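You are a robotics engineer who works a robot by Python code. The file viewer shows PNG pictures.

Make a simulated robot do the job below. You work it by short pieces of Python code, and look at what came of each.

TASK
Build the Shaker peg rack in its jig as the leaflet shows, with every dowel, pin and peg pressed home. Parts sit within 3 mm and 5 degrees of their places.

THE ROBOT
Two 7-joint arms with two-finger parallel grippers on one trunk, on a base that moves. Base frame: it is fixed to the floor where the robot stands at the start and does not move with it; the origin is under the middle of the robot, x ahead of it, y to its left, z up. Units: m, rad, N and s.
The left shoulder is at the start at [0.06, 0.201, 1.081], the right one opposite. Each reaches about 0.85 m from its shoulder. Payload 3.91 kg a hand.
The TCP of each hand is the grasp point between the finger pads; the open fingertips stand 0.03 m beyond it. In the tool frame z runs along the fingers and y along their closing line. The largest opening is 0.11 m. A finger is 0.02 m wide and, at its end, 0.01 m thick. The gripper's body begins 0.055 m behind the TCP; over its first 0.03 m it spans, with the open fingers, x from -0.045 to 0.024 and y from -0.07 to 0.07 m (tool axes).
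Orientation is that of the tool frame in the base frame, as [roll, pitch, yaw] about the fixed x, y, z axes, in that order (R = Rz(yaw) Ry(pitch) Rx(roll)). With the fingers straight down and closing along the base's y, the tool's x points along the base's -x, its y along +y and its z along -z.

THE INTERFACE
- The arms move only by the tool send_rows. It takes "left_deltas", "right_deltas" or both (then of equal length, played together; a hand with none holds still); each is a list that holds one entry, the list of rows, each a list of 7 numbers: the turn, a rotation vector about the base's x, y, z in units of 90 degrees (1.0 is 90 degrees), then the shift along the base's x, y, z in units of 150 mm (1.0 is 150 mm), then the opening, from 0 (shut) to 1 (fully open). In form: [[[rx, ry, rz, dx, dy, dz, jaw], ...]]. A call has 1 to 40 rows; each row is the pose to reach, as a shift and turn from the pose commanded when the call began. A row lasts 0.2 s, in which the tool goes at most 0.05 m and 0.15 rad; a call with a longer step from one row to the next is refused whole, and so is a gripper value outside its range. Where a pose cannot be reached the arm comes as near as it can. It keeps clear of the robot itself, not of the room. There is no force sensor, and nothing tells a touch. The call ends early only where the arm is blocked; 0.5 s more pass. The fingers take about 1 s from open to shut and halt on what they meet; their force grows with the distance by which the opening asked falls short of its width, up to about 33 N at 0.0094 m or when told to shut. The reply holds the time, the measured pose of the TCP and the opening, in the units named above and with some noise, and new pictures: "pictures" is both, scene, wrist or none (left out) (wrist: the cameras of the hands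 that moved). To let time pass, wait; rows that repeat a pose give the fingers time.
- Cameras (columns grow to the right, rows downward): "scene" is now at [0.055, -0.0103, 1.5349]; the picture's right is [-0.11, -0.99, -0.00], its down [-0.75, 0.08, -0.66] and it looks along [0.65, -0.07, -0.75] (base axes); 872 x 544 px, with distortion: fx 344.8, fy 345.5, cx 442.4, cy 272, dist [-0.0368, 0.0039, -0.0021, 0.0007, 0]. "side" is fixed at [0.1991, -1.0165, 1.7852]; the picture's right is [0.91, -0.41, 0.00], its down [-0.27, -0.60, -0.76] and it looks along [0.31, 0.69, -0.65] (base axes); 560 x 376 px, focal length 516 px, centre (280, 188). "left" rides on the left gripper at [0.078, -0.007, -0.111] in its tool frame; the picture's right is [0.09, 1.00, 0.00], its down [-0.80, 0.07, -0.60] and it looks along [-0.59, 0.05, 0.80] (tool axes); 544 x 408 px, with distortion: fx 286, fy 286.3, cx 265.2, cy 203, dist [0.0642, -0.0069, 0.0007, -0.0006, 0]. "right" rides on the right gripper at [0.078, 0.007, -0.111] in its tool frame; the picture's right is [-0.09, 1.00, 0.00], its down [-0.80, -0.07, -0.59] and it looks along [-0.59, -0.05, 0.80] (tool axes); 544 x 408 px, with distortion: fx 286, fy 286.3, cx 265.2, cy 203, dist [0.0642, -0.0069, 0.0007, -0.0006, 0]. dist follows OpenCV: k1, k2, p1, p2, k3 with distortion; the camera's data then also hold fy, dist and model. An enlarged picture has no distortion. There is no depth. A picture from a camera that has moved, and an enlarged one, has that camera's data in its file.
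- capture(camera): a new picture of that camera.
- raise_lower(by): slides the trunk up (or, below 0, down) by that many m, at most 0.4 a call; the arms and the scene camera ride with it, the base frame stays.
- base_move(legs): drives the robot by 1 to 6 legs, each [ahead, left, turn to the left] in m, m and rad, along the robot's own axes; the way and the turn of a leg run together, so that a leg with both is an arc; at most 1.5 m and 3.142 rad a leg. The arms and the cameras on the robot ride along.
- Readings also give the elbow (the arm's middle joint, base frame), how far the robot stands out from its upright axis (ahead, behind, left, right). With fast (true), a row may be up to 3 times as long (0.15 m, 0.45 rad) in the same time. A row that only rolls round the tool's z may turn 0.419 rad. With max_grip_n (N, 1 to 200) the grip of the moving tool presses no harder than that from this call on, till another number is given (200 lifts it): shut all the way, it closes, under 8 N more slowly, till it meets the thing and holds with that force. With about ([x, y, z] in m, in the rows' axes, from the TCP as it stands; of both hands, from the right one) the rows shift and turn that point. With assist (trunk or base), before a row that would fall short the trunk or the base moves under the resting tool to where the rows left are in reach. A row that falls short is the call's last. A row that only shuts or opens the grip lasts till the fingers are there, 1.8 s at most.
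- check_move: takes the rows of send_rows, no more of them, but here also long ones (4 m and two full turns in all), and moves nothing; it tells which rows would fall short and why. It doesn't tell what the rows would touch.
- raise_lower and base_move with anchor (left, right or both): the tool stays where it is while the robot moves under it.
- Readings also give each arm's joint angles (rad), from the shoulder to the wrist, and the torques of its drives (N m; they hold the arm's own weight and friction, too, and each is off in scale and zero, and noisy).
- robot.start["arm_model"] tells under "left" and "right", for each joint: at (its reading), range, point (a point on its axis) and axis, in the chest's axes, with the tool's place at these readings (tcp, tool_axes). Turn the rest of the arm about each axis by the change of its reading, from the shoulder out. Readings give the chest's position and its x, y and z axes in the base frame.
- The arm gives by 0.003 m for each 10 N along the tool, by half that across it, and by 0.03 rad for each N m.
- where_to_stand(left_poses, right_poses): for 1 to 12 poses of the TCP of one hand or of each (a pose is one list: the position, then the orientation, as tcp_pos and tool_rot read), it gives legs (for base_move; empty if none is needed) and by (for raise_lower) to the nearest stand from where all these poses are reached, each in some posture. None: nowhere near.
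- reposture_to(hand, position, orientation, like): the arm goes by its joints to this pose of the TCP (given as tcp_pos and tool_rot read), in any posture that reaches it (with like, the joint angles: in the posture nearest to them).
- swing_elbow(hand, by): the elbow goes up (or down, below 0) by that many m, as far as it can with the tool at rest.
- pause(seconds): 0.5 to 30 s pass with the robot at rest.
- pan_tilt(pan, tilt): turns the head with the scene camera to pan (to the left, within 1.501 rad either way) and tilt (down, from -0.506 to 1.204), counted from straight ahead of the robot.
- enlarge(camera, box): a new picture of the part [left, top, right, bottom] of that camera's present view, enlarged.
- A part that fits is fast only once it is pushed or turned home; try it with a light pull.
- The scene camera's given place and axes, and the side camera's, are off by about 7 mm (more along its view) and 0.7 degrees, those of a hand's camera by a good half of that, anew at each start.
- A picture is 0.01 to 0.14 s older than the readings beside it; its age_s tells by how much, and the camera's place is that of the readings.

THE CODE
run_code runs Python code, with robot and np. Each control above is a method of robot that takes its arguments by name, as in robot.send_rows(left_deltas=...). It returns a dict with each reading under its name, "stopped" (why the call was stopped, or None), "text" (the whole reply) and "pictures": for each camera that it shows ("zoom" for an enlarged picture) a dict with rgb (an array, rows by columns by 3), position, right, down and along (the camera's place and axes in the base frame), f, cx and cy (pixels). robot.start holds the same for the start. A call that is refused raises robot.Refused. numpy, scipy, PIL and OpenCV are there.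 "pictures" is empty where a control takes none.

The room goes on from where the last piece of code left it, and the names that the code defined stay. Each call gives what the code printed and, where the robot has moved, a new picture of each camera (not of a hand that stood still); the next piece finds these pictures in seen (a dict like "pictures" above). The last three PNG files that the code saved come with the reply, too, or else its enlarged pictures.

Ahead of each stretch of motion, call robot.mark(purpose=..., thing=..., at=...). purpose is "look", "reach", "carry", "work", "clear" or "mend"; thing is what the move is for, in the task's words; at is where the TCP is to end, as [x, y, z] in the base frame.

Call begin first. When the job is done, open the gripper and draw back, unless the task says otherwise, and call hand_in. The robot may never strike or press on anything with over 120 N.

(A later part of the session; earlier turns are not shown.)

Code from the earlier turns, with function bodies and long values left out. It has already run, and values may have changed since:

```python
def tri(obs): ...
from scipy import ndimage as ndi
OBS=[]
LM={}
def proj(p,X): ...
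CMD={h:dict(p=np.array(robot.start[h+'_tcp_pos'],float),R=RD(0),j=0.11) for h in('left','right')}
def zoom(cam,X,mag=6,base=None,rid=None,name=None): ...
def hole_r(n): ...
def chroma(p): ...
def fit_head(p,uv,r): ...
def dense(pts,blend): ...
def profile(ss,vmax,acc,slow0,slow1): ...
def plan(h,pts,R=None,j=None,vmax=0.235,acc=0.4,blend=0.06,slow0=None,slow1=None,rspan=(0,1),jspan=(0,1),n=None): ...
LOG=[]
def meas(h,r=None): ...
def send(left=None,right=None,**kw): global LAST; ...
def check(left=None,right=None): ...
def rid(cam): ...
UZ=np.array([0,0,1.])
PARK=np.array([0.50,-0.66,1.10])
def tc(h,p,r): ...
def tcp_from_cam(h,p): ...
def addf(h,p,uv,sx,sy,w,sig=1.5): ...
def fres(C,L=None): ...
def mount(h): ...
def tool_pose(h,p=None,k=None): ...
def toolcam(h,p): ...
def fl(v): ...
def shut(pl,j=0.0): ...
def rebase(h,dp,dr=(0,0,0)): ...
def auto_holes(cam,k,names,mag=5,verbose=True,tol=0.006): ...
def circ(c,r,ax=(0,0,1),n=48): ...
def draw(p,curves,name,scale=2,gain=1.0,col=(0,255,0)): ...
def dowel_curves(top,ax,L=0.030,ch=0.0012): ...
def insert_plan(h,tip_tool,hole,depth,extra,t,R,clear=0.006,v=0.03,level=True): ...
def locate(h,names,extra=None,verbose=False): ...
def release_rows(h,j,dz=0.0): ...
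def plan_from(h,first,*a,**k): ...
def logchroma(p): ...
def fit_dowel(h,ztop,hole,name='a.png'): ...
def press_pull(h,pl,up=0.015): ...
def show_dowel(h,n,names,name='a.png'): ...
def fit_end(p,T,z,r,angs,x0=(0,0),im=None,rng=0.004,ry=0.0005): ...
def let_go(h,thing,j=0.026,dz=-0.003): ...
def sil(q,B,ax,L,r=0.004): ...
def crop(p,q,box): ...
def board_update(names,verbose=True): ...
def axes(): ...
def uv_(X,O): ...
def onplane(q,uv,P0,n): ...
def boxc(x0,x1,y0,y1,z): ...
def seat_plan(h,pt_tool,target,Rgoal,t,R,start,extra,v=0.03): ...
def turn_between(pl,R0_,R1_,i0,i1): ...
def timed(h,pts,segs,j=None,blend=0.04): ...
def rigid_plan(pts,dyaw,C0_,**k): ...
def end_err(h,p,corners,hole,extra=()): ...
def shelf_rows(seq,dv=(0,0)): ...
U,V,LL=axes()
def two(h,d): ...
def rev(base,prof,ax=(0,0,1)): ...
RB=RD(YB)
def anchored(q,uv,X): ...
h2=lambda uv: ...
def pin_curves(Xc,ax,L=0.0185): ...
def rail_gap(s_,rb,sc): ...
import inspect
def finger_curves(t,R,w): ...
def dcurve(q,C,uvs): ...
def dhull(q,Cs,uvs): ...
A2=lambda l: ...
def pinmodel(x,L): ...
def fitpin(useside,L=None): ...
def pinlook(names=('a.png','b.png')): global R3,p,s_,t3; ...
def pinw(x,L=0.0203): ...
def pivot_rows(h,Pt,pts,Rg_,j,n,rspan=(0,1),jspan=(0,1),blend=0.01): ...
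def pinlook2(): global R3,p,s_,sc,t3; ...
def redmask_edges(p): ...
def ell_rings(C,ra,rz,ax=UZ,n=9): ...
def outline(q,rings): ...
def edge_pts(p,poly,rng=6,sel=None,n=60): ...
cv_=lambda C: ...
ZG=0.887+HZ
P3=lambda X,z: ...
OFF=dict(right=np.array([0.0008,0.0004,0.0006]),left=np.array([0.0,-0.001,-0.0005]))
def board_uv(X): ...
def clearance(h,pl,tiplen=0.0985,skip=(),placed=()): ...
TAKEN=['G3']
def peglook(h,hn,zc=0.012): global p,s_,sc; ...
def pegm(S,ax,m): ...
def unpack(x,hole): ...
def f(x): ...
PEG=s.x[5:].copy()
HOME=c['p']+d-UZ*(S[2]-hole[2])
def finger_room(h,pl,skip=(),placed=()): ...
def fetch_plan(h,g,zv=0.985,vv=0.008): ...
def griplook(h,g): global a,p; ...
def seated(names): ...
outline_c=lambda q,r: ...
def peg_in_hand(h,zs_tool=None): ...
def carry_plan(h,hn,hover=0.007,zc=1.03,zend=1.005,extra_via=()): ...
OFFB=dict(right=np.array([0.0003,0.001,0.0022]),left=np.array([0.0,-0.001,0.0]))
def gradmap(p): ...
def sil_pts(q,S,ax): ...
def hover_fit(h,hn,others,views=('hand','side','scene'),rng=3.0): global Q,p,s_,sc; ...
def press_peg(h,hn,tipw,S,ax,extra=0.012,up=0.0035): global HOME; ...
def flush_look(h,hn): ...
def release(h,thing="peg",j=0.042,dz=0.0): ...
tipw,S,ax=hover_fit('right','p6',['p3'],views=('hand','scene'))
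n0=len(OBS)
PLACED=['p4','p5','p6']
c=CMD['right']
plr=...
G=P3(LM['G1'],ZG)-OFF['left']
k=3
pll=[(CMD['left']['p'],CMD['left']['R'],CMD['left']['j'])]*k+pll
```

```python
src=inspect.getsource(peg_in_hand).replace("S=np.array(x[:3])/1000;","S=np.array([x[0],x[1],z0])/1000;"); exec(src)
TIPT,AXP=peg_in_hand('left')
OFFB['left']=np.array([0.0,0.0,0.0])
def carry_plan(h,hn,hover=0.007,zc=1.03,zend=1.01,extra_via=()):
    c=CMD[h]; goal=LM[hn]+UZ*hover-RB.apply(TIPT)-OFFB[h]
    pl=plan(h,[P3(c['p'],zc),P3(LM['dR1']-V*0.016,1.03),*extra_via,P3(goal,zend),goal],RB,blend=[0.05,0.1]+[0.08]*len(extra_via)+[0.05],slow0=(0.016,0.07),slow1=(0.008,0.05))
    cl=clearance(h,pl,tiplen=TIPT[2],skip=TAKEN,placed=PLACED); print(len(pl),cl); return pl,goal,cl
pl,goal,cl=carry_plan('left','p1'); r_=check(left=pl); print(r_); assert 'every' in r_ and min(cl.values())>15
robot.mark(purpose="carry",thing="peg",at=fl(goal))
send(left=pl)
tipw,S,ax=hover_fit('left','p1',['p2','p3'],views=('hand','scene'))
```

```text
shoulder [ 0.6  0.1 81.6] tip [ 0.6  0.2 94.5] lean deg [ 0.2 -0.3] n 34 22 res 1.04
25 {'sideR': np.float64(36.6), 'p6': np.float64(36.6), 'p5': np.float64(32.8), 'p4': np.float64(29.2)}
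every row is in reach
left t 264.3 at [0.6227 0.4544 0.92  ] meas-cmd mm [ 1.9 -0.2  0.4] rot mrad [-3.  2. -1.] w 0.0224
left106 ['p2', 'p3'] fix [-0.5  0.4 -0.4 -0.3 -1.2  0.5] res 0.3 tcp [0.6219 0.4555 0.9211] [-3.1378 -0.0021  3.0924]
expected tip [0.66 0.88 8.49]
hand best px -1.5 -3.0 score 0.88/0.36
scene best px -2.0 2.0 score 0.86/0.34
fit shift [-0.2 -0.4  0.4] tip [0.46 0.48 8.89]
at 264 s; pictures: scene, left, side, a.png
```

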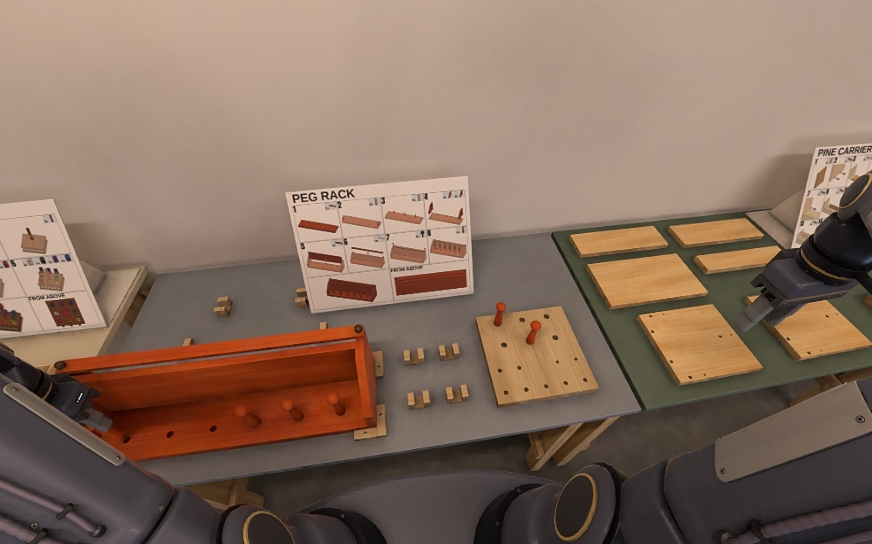

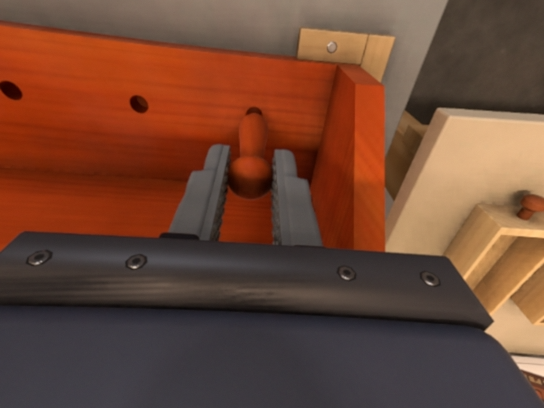

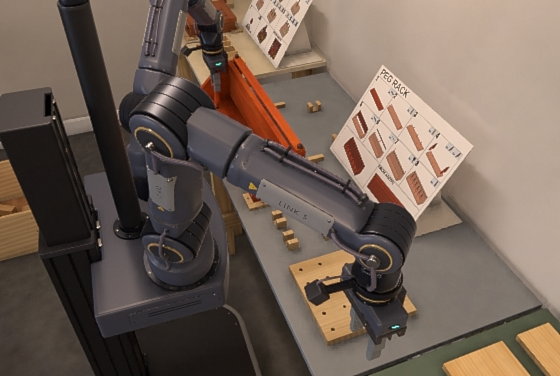

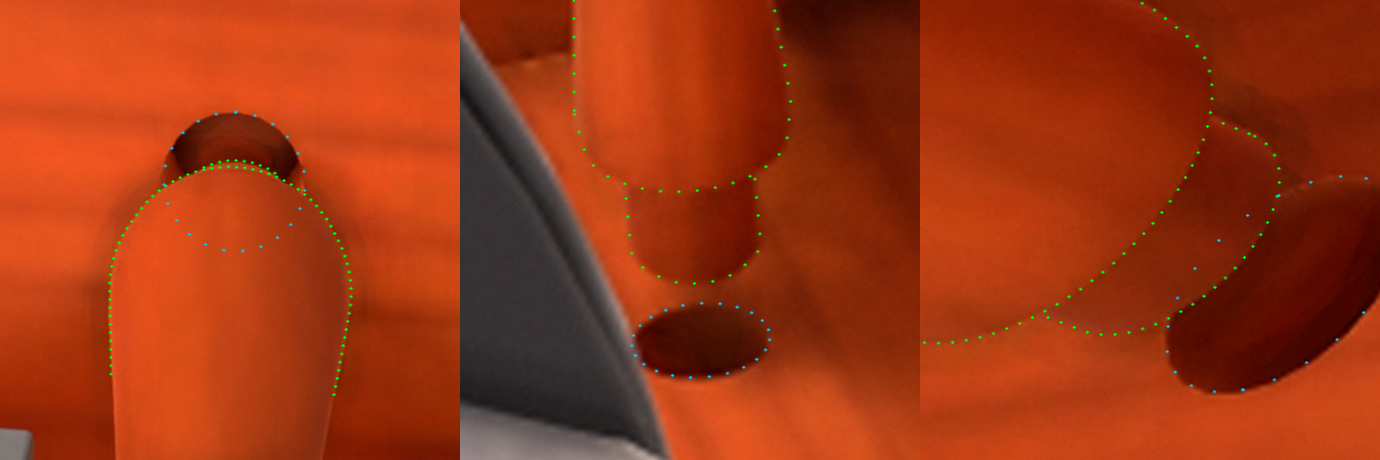

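```python
board_update(['p2','p3'])
press_peg('left','p1',tipw,S,ax,up=0.002); flush_look('left','p1')
n0=len(OBS); o1=auto_holes('scene','tmp',['p2','p3']); del OBS[n0:]
```

```text
board from ['p2', 'p3'] shift mm [-0.72 -0.62] turn mrad 0.00
left t 265.9 at [0.6218 0.455  0.8969] meas-cmd mm [ 1.3  0.8 11.1] rot mrad [ 7. -5.  1.] w 0.0224
left t 266.7 at [0.6217 0.4549 0.8969] meas-cmd mm [ 1.2  0.7 -2.9] rot mrad [ 7. -0.  1.] w 0.0226
home cmd z 0.8978 [(264.3, [-3.1, -15.2, -0.1, -4.7]), (265.9, [-0.7, -4.9, 0.4, 0.4]), (266.7, [-4.8, -17.3, 0.0, -4.3])]
scene p2 off mm [ 0.  -0.1] dia 12.86 0.09 1.0 True
scene p3 off mm [ 0.2 -0. ] dia 12.86 0.07 1.0 True
at 267 s; pictures: scene, left, side, a.png
```

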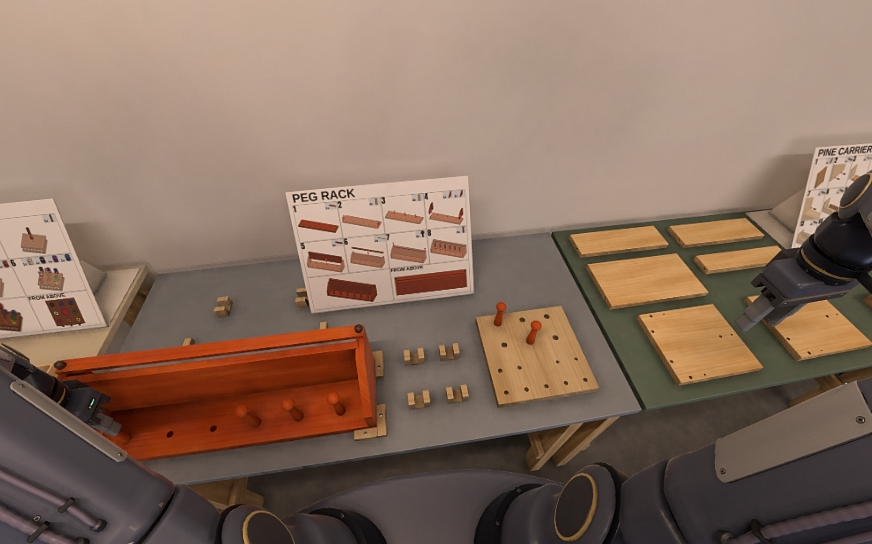

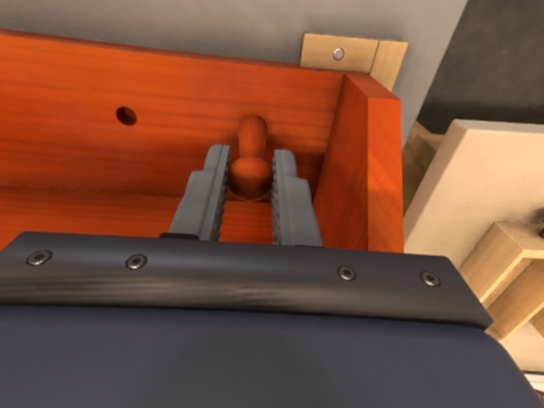

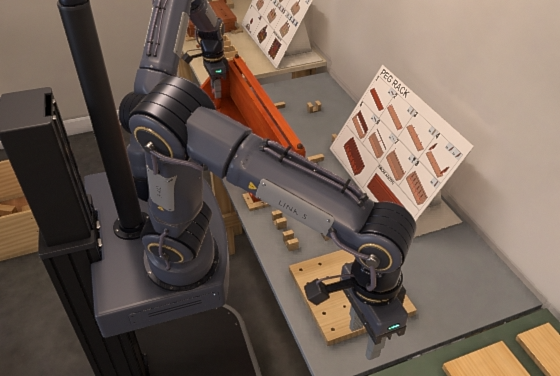

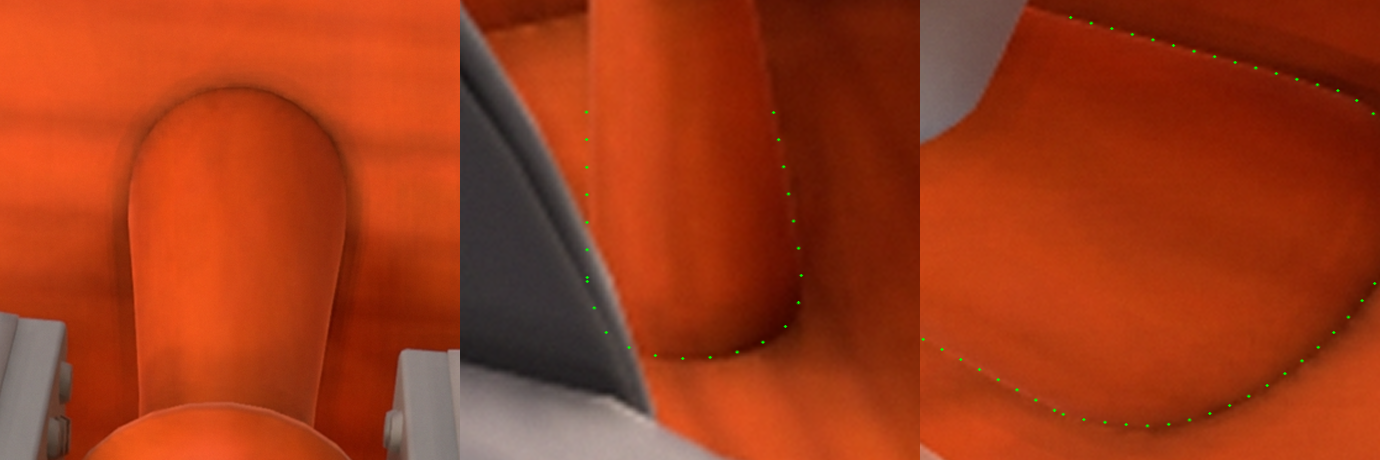

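```python
PLACED=['p4','p5','p6','p1']
release('left')
OFF['left']=np.array([0.0005,0.0,0.001])
pl,G=fetch_plan('left','G4',zv=0.99); r_=check(left=pl); print(r_); assert 'every' in r_ and min(finger_room('left',pl,TAKEN,PLACED).values())>15
robot.mark(purpose="reach",thing="peg",at=fl(G))
send(left=shut(pl)); TAKEN.append('G4')
TIPT,AXP=peg_in_hand('left'); seated(['p1'])
```

```text
left t 267.6 at [0.6215 0.4532 0.9002] meas-cmd mm [ 1.  -1.   0.4] rot mrad [-0.  3.  1.] w 0.0424
24 {'p1': np.float64(24.1), 'p4': np.float64(55.2), 'p5': np.float64(57.9), 'p6': np.float64(60.4), 'sideR': np.float64(14.2), 'G4': np.float64(26.4)}
every row is in reach
Traceback (most recent call last):
  File "code141", line 4, in <module>
    pl,G=fetch_plan('left','G4',zv=0.99); r_=check(left=pl); print(r_); assert 'every' in r_ and min(finger_room('left',pl,TAKEN,PLACED).values())>15
                                                                               ^^^^^^^^^^^^^^^^^^^^^^^^^^^^^^^^^^^^^^^^^^^^^^^^^^^^^^^^^^^^^^^^^^^^^^
AssertionError
at 268 s; pictures: scene, left, side
```

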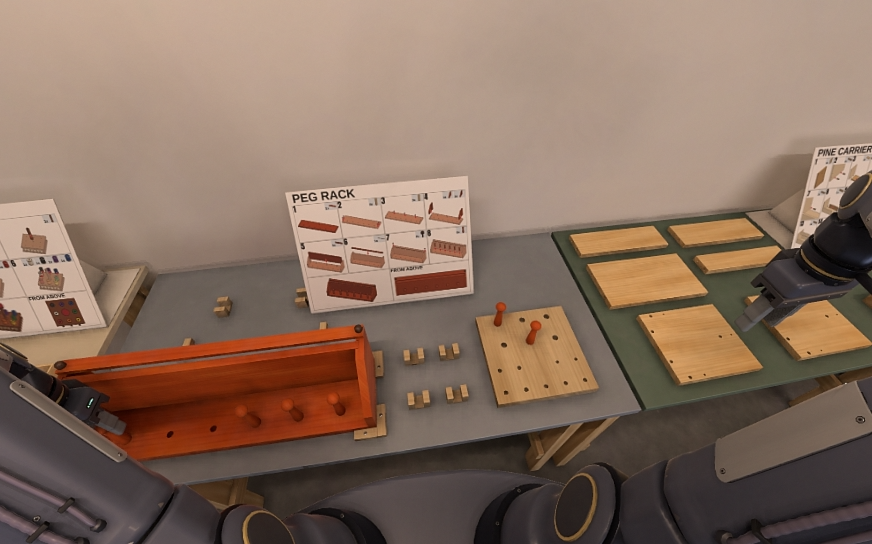

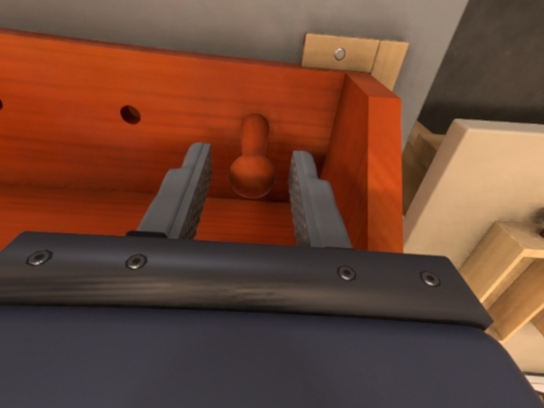

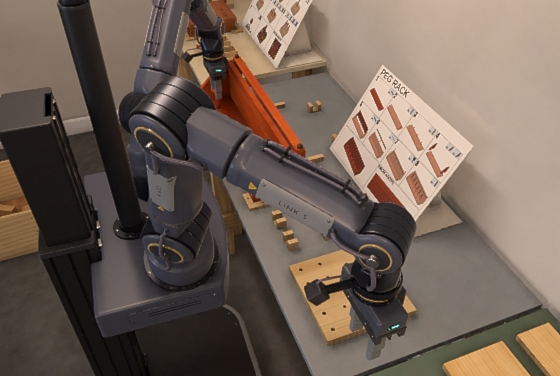

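```python
pl,G=fetch_plan('left','G4',zv=1.005,vv=0.005); r_=check(left=pl); print(r_); assert 'every' in r_ and min(finger_room('left',pl,TAKEN,PLACED).values())>20
robot.mark(purpose="reach",thing="peg",at=fl(G))
send(left=shut(pl)); TAKEN.append('G4')
TIPT,AXP=peg_in_hand('left'); seated(['p1'])
```

```text
24 {'p1': np.float64(24.4), 'p4': np.float64(61.5), 'p5': np.float64(66.9), 'p6': np.float64(71.9), 'sideR': np.float64(32.3), 'G4': np.float64(27.0)}
every row is in reach
left t 274.2 at [ 0.7368 -0.3408  0.8974] meas-cmd mm [ 0.6 -1.4 -0.6] rot mrad [-1. -4.  3.] w 0.022
shoulder [-0.7  1.1 78.2] tip [-0.8  1.4 91.1] lean deg [ 0.5 -1.2] n 33 30 res 0.58
at 274 s; pictures: scene, left, side, a.png, b.png
```

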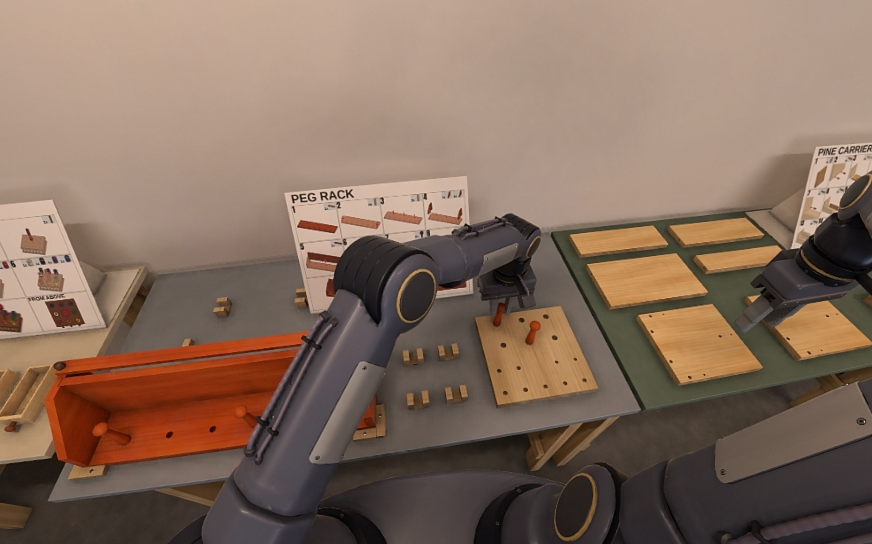

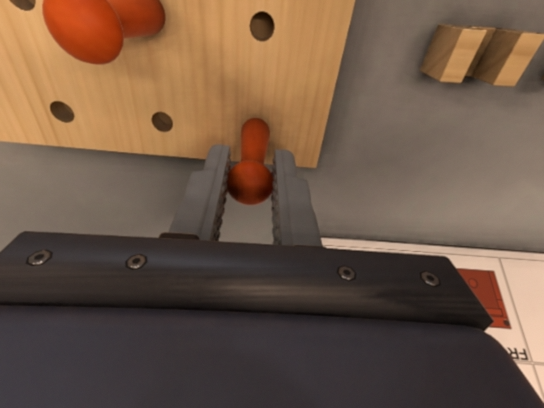

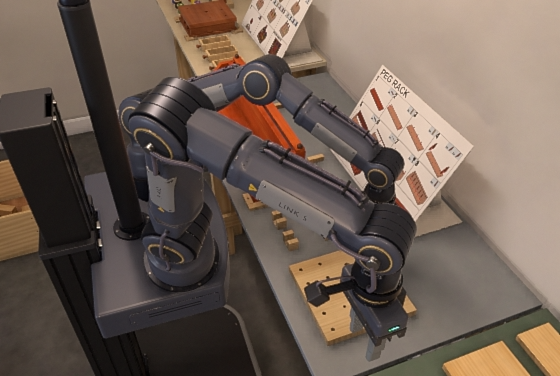

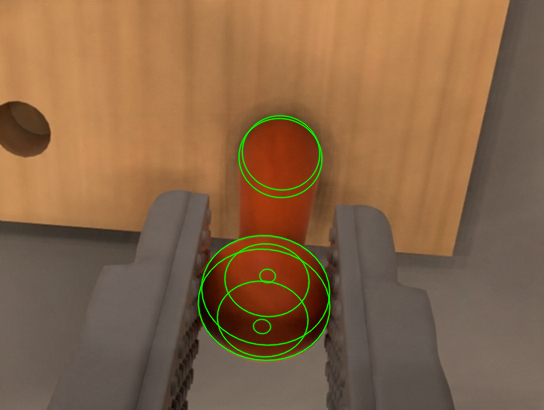

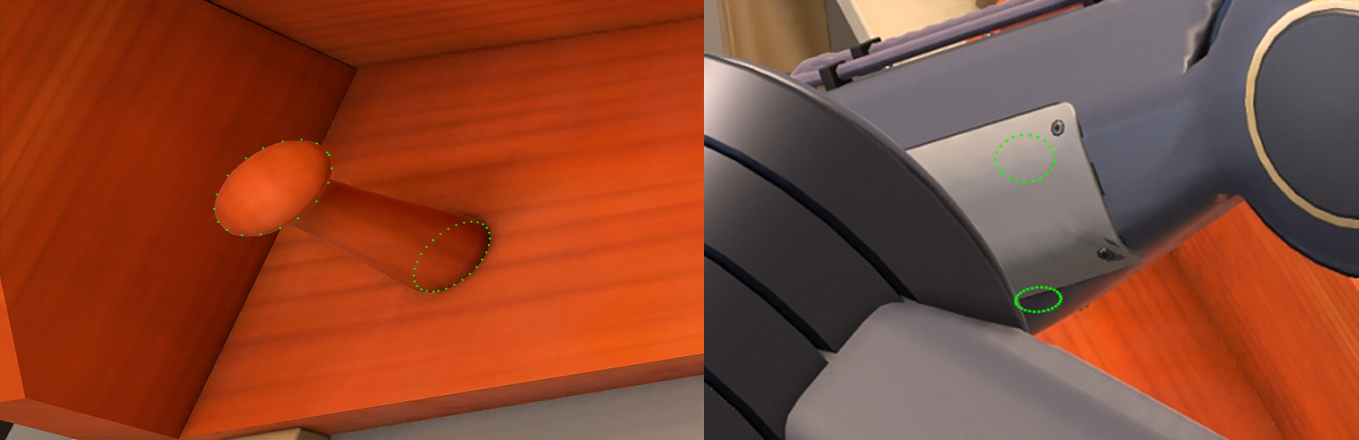

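```python
OFFB['left']=np.array([0.0006,0.0004,0.001])
pl,goal,cl=carry_plan('left','p2'); r_=check(left=pl); print(r_); assert 'every' in r_ and min(cl.values())>15
robot.mark(purpose="carry",thing="peg",at=fl(goal))
send(left=pl)
board_update(['p3'])
tipw,S,ax=hover_fit('left','p2',['p3'],views=('hand','scene'))
```

```text
24 {'sideR': np.float64(33.3), 'p6': np.float64(39.2), 'p5': np.float64(34.7), 'p4': np.float64(30.3)}
every row is in reach
left t 279.8 at [0.6163 0.3685 0.9172] meas-cmd mm [ 1.6 -0.7  2. ] rot mrad [-2.  1.  2.] w 0.022
board from ['p3'] shift mm [-0.61 -0.65] turn mrad 0.00
left111 ['p3'] fix [-0.7 -0.2 -0.3  0.3 -0.8 -0.1] res 0.1 tcp [0.6152 0.3684 0.9162] [-3.1383 -0.0017  3.0936]
expected tip [-1.42 -0.3   6.97]
hand best px -2.0 -2.0 score 0.92/0.37
scene best px -5.5 2.0 score 0.86/0.36
fit shift [-0.2 -0.6  1. ] tip [-1.62 -0.9   7.97]
at 280 s; pictures: scene, left, side, a.png
```

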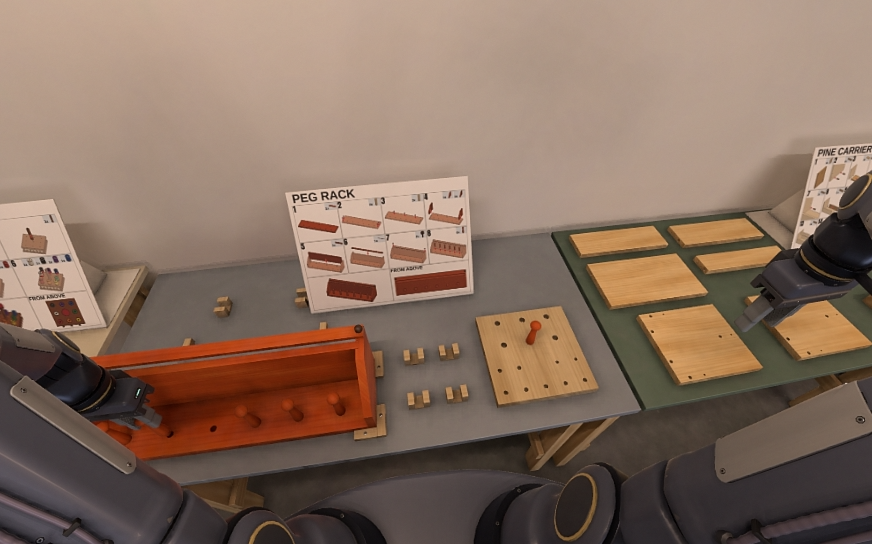

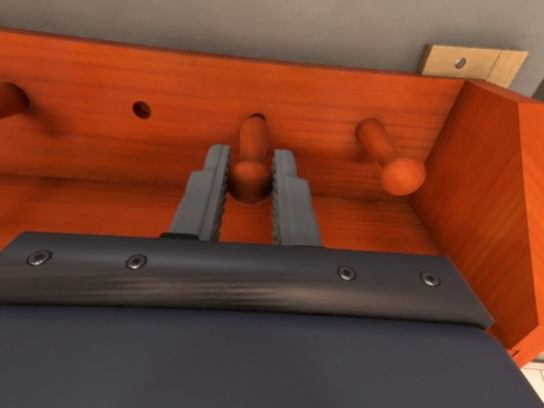

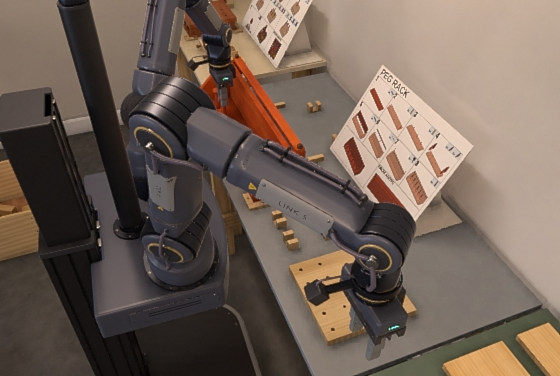

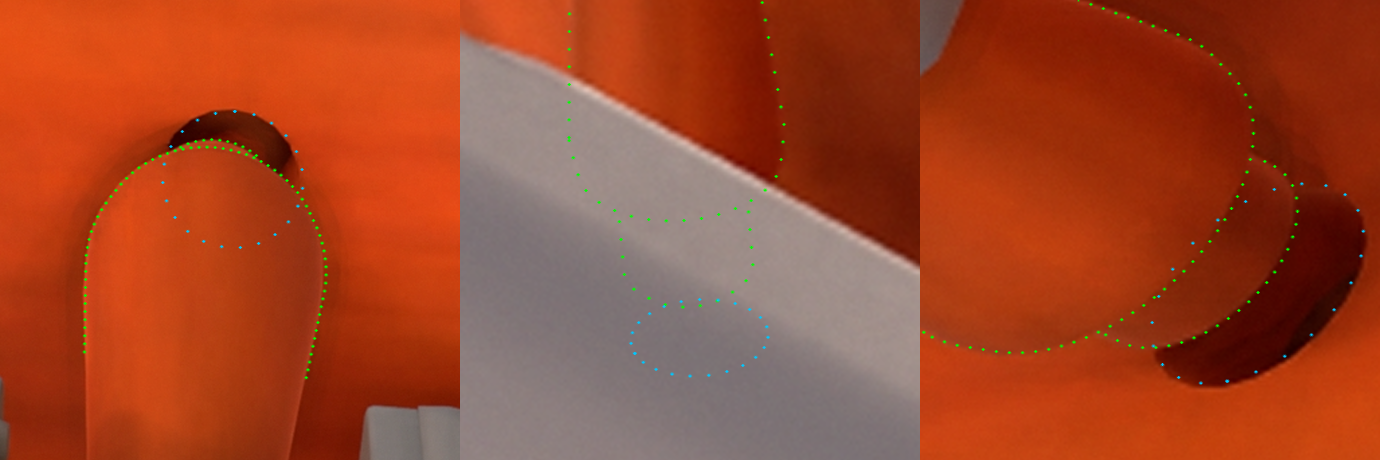

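```python
t3,R3=tool_pose('left'); TIPT=R3.inv().apply(tipw-t3)
c=CMD['left']; d=LM['p2']-tipw; d[2]=-0.0045
robot.mark(purpose="carry",thing="peg",at=fl(c['p']+d))
send(left=plan('left',[c['p']+d],vmax=0.03,acc=0.12))
tipw,S,ax=hover_fit('left','p2',['p3'],views=('hand','scene'),rng=2.0)
```

```text
left t 280.6 at [0.6149 0.3693 0.911 ] meas-cmd mm [-0.7 -1.4  0.3] rot mrad [-1.  3.  2.] w 0.022
left112 ['p3'] fix [-0.2  0.1 -0.  -0.1 -0.2 -0.1] res 0.0 tcp [0.6152 0.3702 0.9118] [-3.139  -0.0035  3.0915]
expected tip [ 0.18 -1.09  3.59]
hand best px -1.0 -1.5 score 0.97/0.46
scene best px 4.0 0.5 score 0.87/0.41
fit shift [-0.2 -0.  -0.4] tip [-0.02 -1.09  3.19]
at 281 s; pictures: scene, left, side, a.png
```

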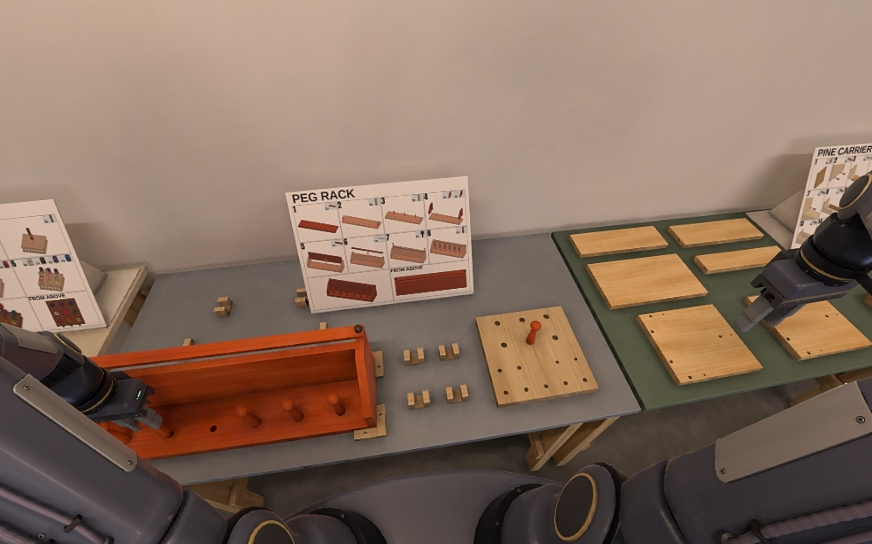

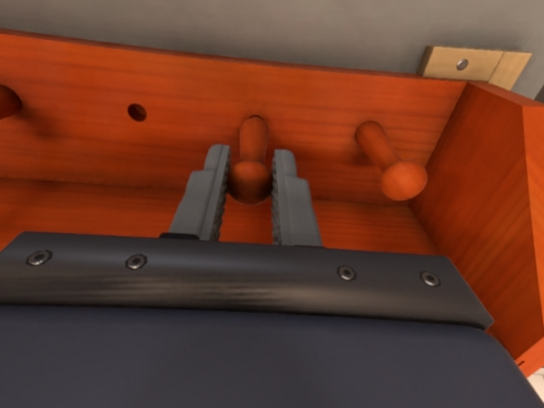

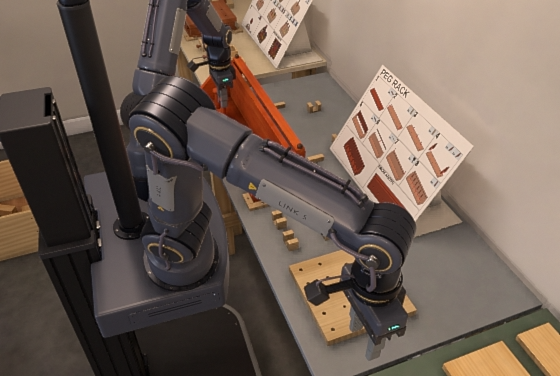

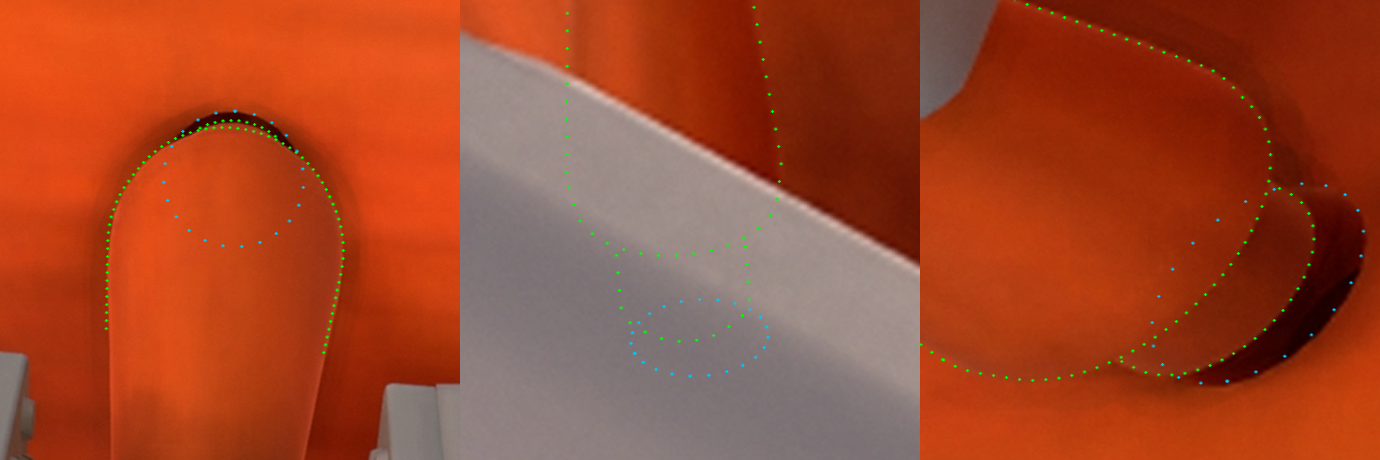

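```python
def press_peg(h,hn,tipw,S,ax,extra=0.012,up=0.002):
    global HOME
    hole=LM[hn]; c=CMD[h]; d=hole-tipw; d[2]=0; HOME=c['p']+d-UZ*(S[2]-hole[2]); lean=-np.r_[ax[:2],0]*0.04
    robot.mark(purpose="work",thing="peg",at=fl(HOME))
    pl=plan_from(h,[(c['p']+d-UZ*0.001,c['R'],c['j'])],[HOME+UZ*0.006,HOME+lean-UZ*extra],vmax=0.03,acc=0.1,blend=0.001)
    send(**{h:pl+[pl[-1]]})
    send(**{h:plan(h,[HOME+lean+UZ*up],vmax=0.05,acc=0.25)})
    print('home cmd z %.4f'%HOME[2],[(r['t'],np.round(r[h+'_joint torques'][:4],1).tolist()) for r in LOG[-3:]])
press_peg('left','p2',tipw,S,ax); flush_look('left','p2')
n0=len(OBS); o1=auto_holes('scene','tmp',['p3']); del OBS[n0:]
```

```text
left t 282.5 at [0.6183 0.372  0.8932] meas-cmd mm [ 1.3  0.6 10.6] rot mrad [ 4. -4.  0.] w 0.0225
left t 283.6 at [0.6177 0.372  0.8941] meas-cmd mm [ 0.7  0.6 -2.5] rot mrad [4. 4. 2.] w 0.0225
home cmd z 0.8946 [(280.6, [-2.6, -11.8, 0.3, -4.4]), (282.5, [-1.6, -4.4, 0.6, 0.8]), (283.6, [-3.7, -15.2, 0.4, -4.4])]
scene p3 off mm [0.8 0.8] dia 12.87 0.09 1.0 True
at 284 s; pictures: scene, left, side, a.png
```

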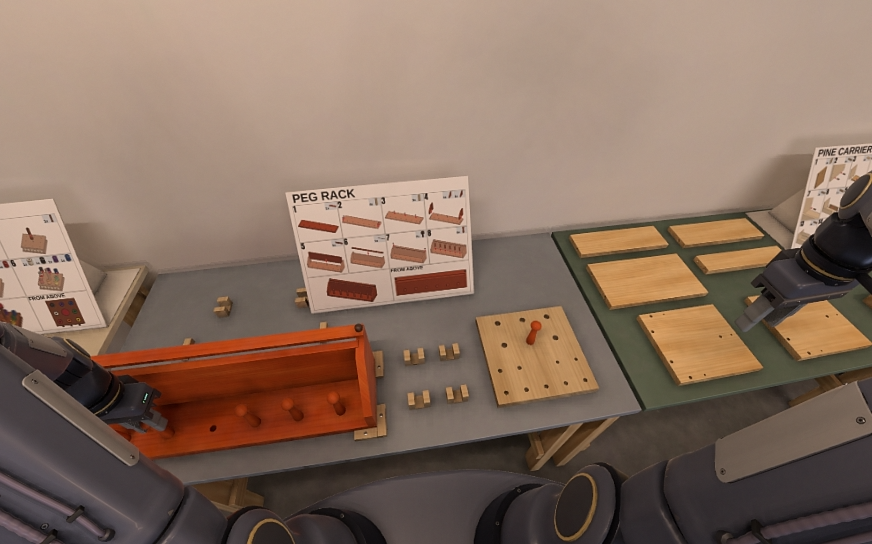

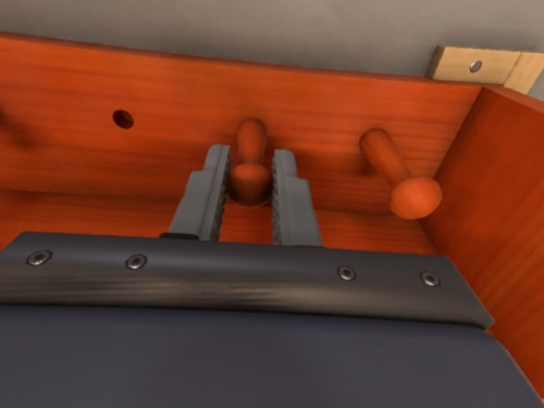

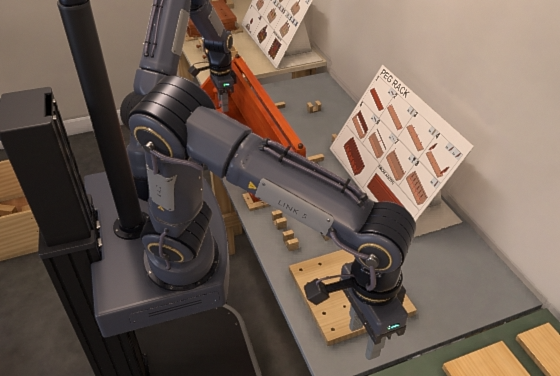

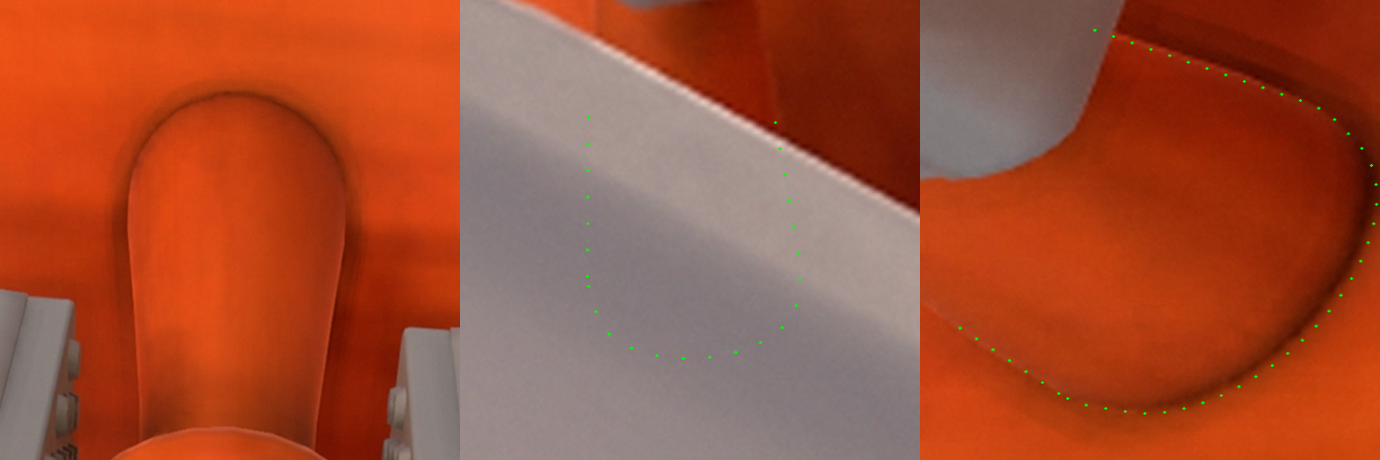

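```python
PLACED=['p4','p5','p6','p1','p2']
release('left',dz=-0.003)
OFF['left']=np.array([0.0005,-0.0008,0.0])
pl,G=fetch_plan('left','G2',zv=1.0,vv=0.008); r_=check(left=pl); print(r_); assert 'every' in r_ and min(finger_room('left',pl,TAKEN,PLACED).values())>20
robot.mark(purpose="reach",thing="peg",at=fl(G))
send(left=shut(pl)); TAKEN.append('G2')
TIPT,AXP=peg_in_hand('left'); seated(['p2'])
```

```text
left t 284.7 at [0.6178 0.3706 0.894 ] meas-cmd mm [ 0.8 -0.8  0.4] rot mrad [1. 4. 1.] w 0.0426
23 {'p2': np.float64(37.6), 'p4': np.float64(56.2), 'p5': np.float64(61.7), 'p6': np.float64(66.7), 'sideR': np.float64(39.3), 'G2': np.float64(28.0)}
every row is in reach
left t 290.6 at [ 0.6715 -0.3978  0.8989] meas-cmd mm [-1.7 -0.4 -0.1] rot mrad [-0.  3.  3.] w 0.0226
shoulder [-1.8  0.2 79.5] tip [-2.   0.2 92.4] lean deg [ 0.7 -0.3] n 32 35 res 0.97
at 291 s; pictures: scene, left, side, a.png, b.png
```

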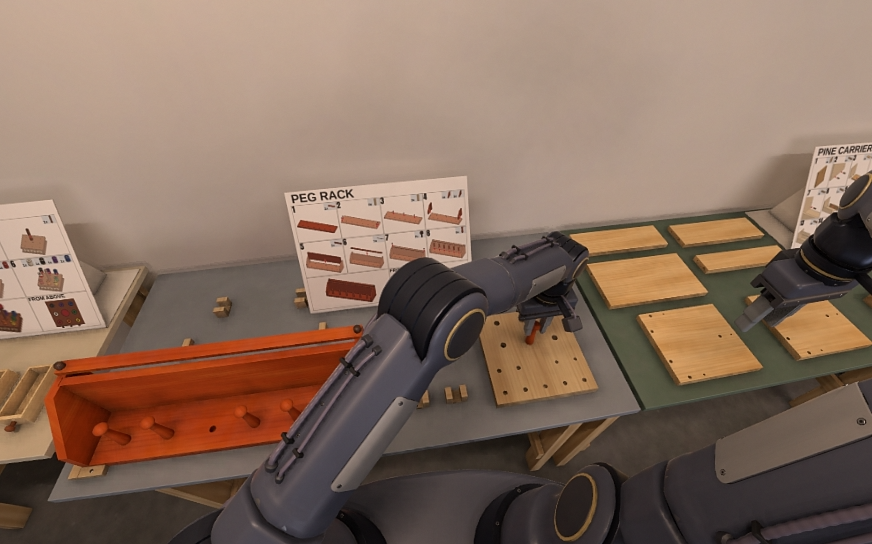

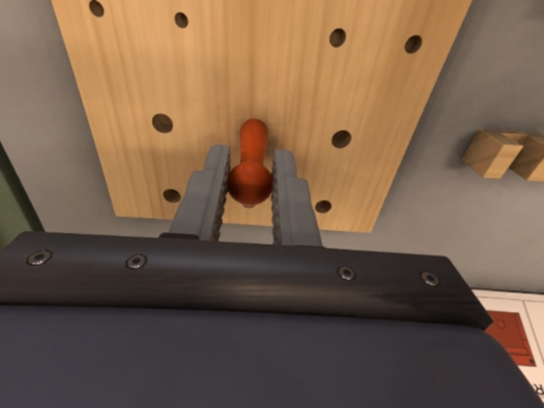

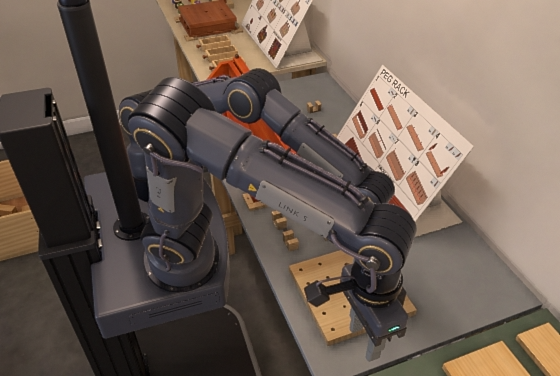

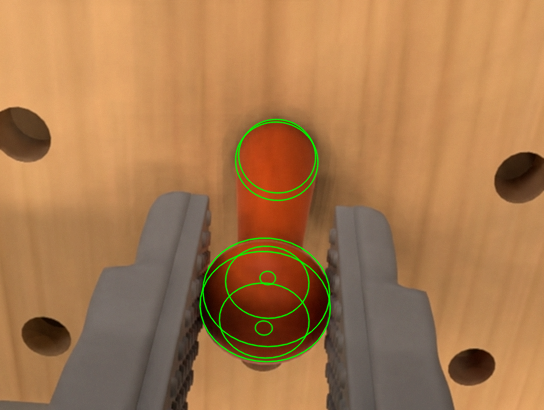

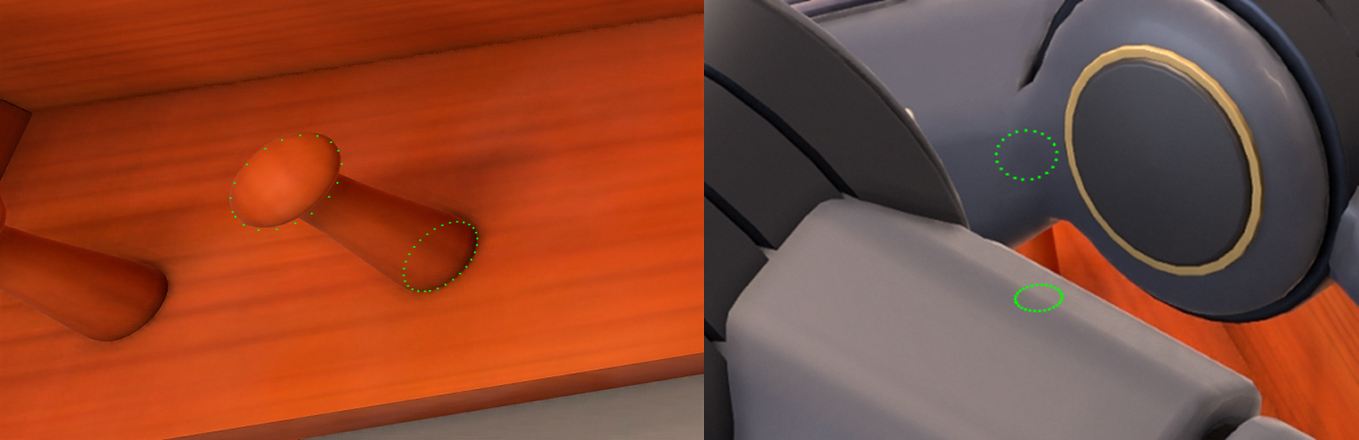

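```python
board_update(['p3'])
OFFB['left']=np.array([0.0,-0.0005,0.001])
pl,goal,cl=carry_plan('left','p3',zend=1.025); r_=check(left=pl); print(r_); assert 'every' in r_ and min(cl.values())>15
robot.mark(purpose="carry",thing="peg",at=fl(goal))
send(left=pl)
tipw,S,ax=hover_fit('left','p3',[],views=('hand','scene'))
```

```text
board from ['p3'] shift mm [-0.53 -0.6 ] turn mrad 0.00
24 {'sideR': np.float64(42.0), 'p6': np.float64(40.4), 'p5': np.float64(39.0), 'p4': np.float64(37.6)}
every row is in reach
left t 295.7 at [0.6101 0.2878 0.9164] meas-cmd mm [ 0.   0.4 -0.1] rot mrad [2. 3. 3.] w 0.0226
no landmarks
expected tip [ 0.96 -0.81  6.01]
hand best px 0.5 -2.5 score 0.93/0.36
scene best px 3.5 -0.5 score 0.86/0.39
fit shift [ 0.   0.4 -1. ] tip [ 0.96 -0.41  5.01]
at 296 s; pictures: scene, left, side, a.png
```

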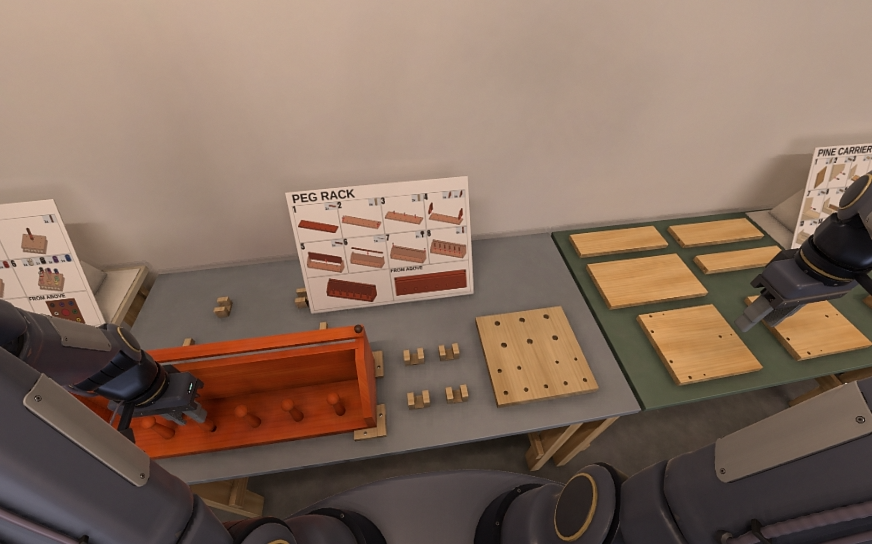

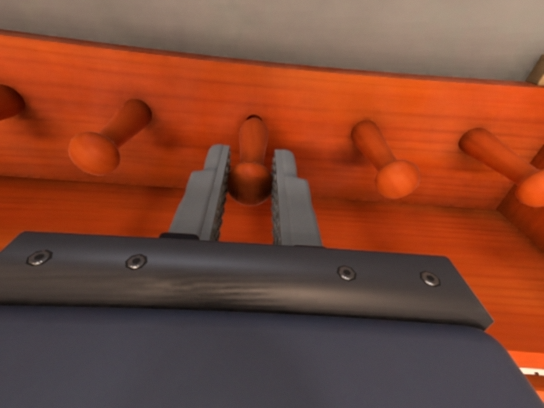

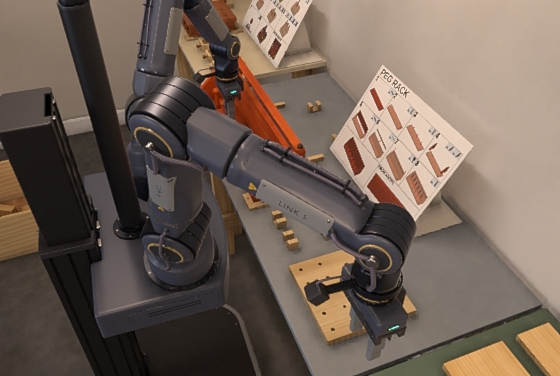

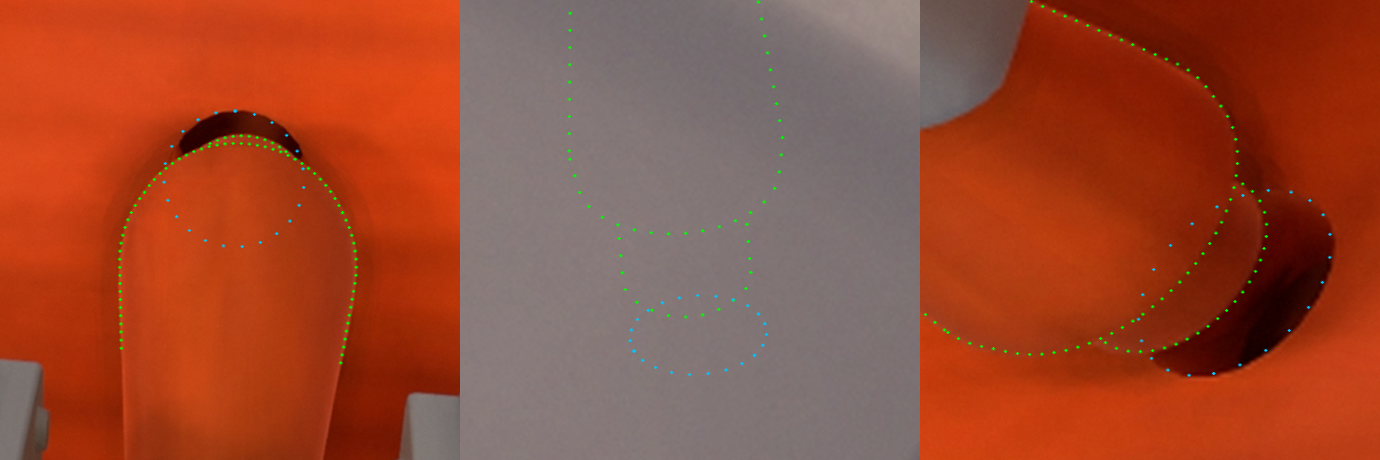

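```python
hole=LM['p3']; t_,b_=pegm(S,ax,PEG); rays=[]
for v in('hand','scene'):
    pp,q=Q[v]; G_=gradmap(pp); ring=proj(q,circ(hole,0.00645,n=90)); cen=proj(q,hole); nr=np.gradient(ring,axis=0)[:,::-1]*[1,-1]; nr/=np.linalg.norm(nr,axis=1)[:,None]; nr*=np.sign(((ring-cen)*nr).sum(1))[:,None]
    keep=(dhull(q,t_,ring)>4)&(dhull(q,b_,ring)>4); gx,gy=np.meshgrid(np.arange(-10,10.1,.25),np.arange(-10,10.1,.25)); M=0
    for x,n in zip(ring[keep],nr[keep]): M=M+np.tanh((ndi.map_coordinates(G_[0][...,0],[x[1]+gy,x[0]+gx],order=1)*n[0]+ndi.map_coordinates(G_[0][...,1],[x[1]+gy,x[0]+gx],order=1)*n[1])/0.25)
    i=np.unravel_index(M.argmax(),M.shape); print(v,keep.sum(),gx[i],gy[i])
    S0=t3 if False else None
    tip0=tipw-(U*0.0+V*0.4-UZ*1.0)/1000; best={'hand':(0.5,-2.5),'scene':(3.5,-0.5)}[v]
    rays.append((anchored(q,cen+[gx[i],gy[i]],hole),proj(q,tip0)+best))
X,e_=tri(rays); print('tip',uv_(X,hole).round(2),e_)
```

```text
hand 36 3.75 0.25
scene 56 1.25 0.75
tip [ 0.53 -0.97  6.19] [0.0002, 0.0002]
at 296 s; pictures: none, as the robot has not moved
```

```python
tipw=hole+(U*0.6-V*0.9+UZ*6.0)/1000; S=tipw+ax*PEG[0]/1000
press_peg('left','p3',tipw,S,ax); flush_look('left','p3')
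```

```text
left t 297.6 at [0.6124 0.2873 0.8936] meas-cmd mm [1.  0.3 8. ] rot mrad [ 5. -6.  3.] w 0.0226
left t 298.7 at [0.6116 0.2869 0.896 ] meas-cmd mm [ 0.2 -0.1 -3.6] rot mrad [2. 1. 1.] w 0.0225
home cmd z 0.8976 [(295.7, [-2.4, -8.1, 0.6, -3.7]), (297.6, [-1.1, -3.4, 0.5, -0.1]), (298.7, [-3.7, -11.6, -0.1, -4.5])]
at 299 s; pictures: scene, left, side, a.png
```

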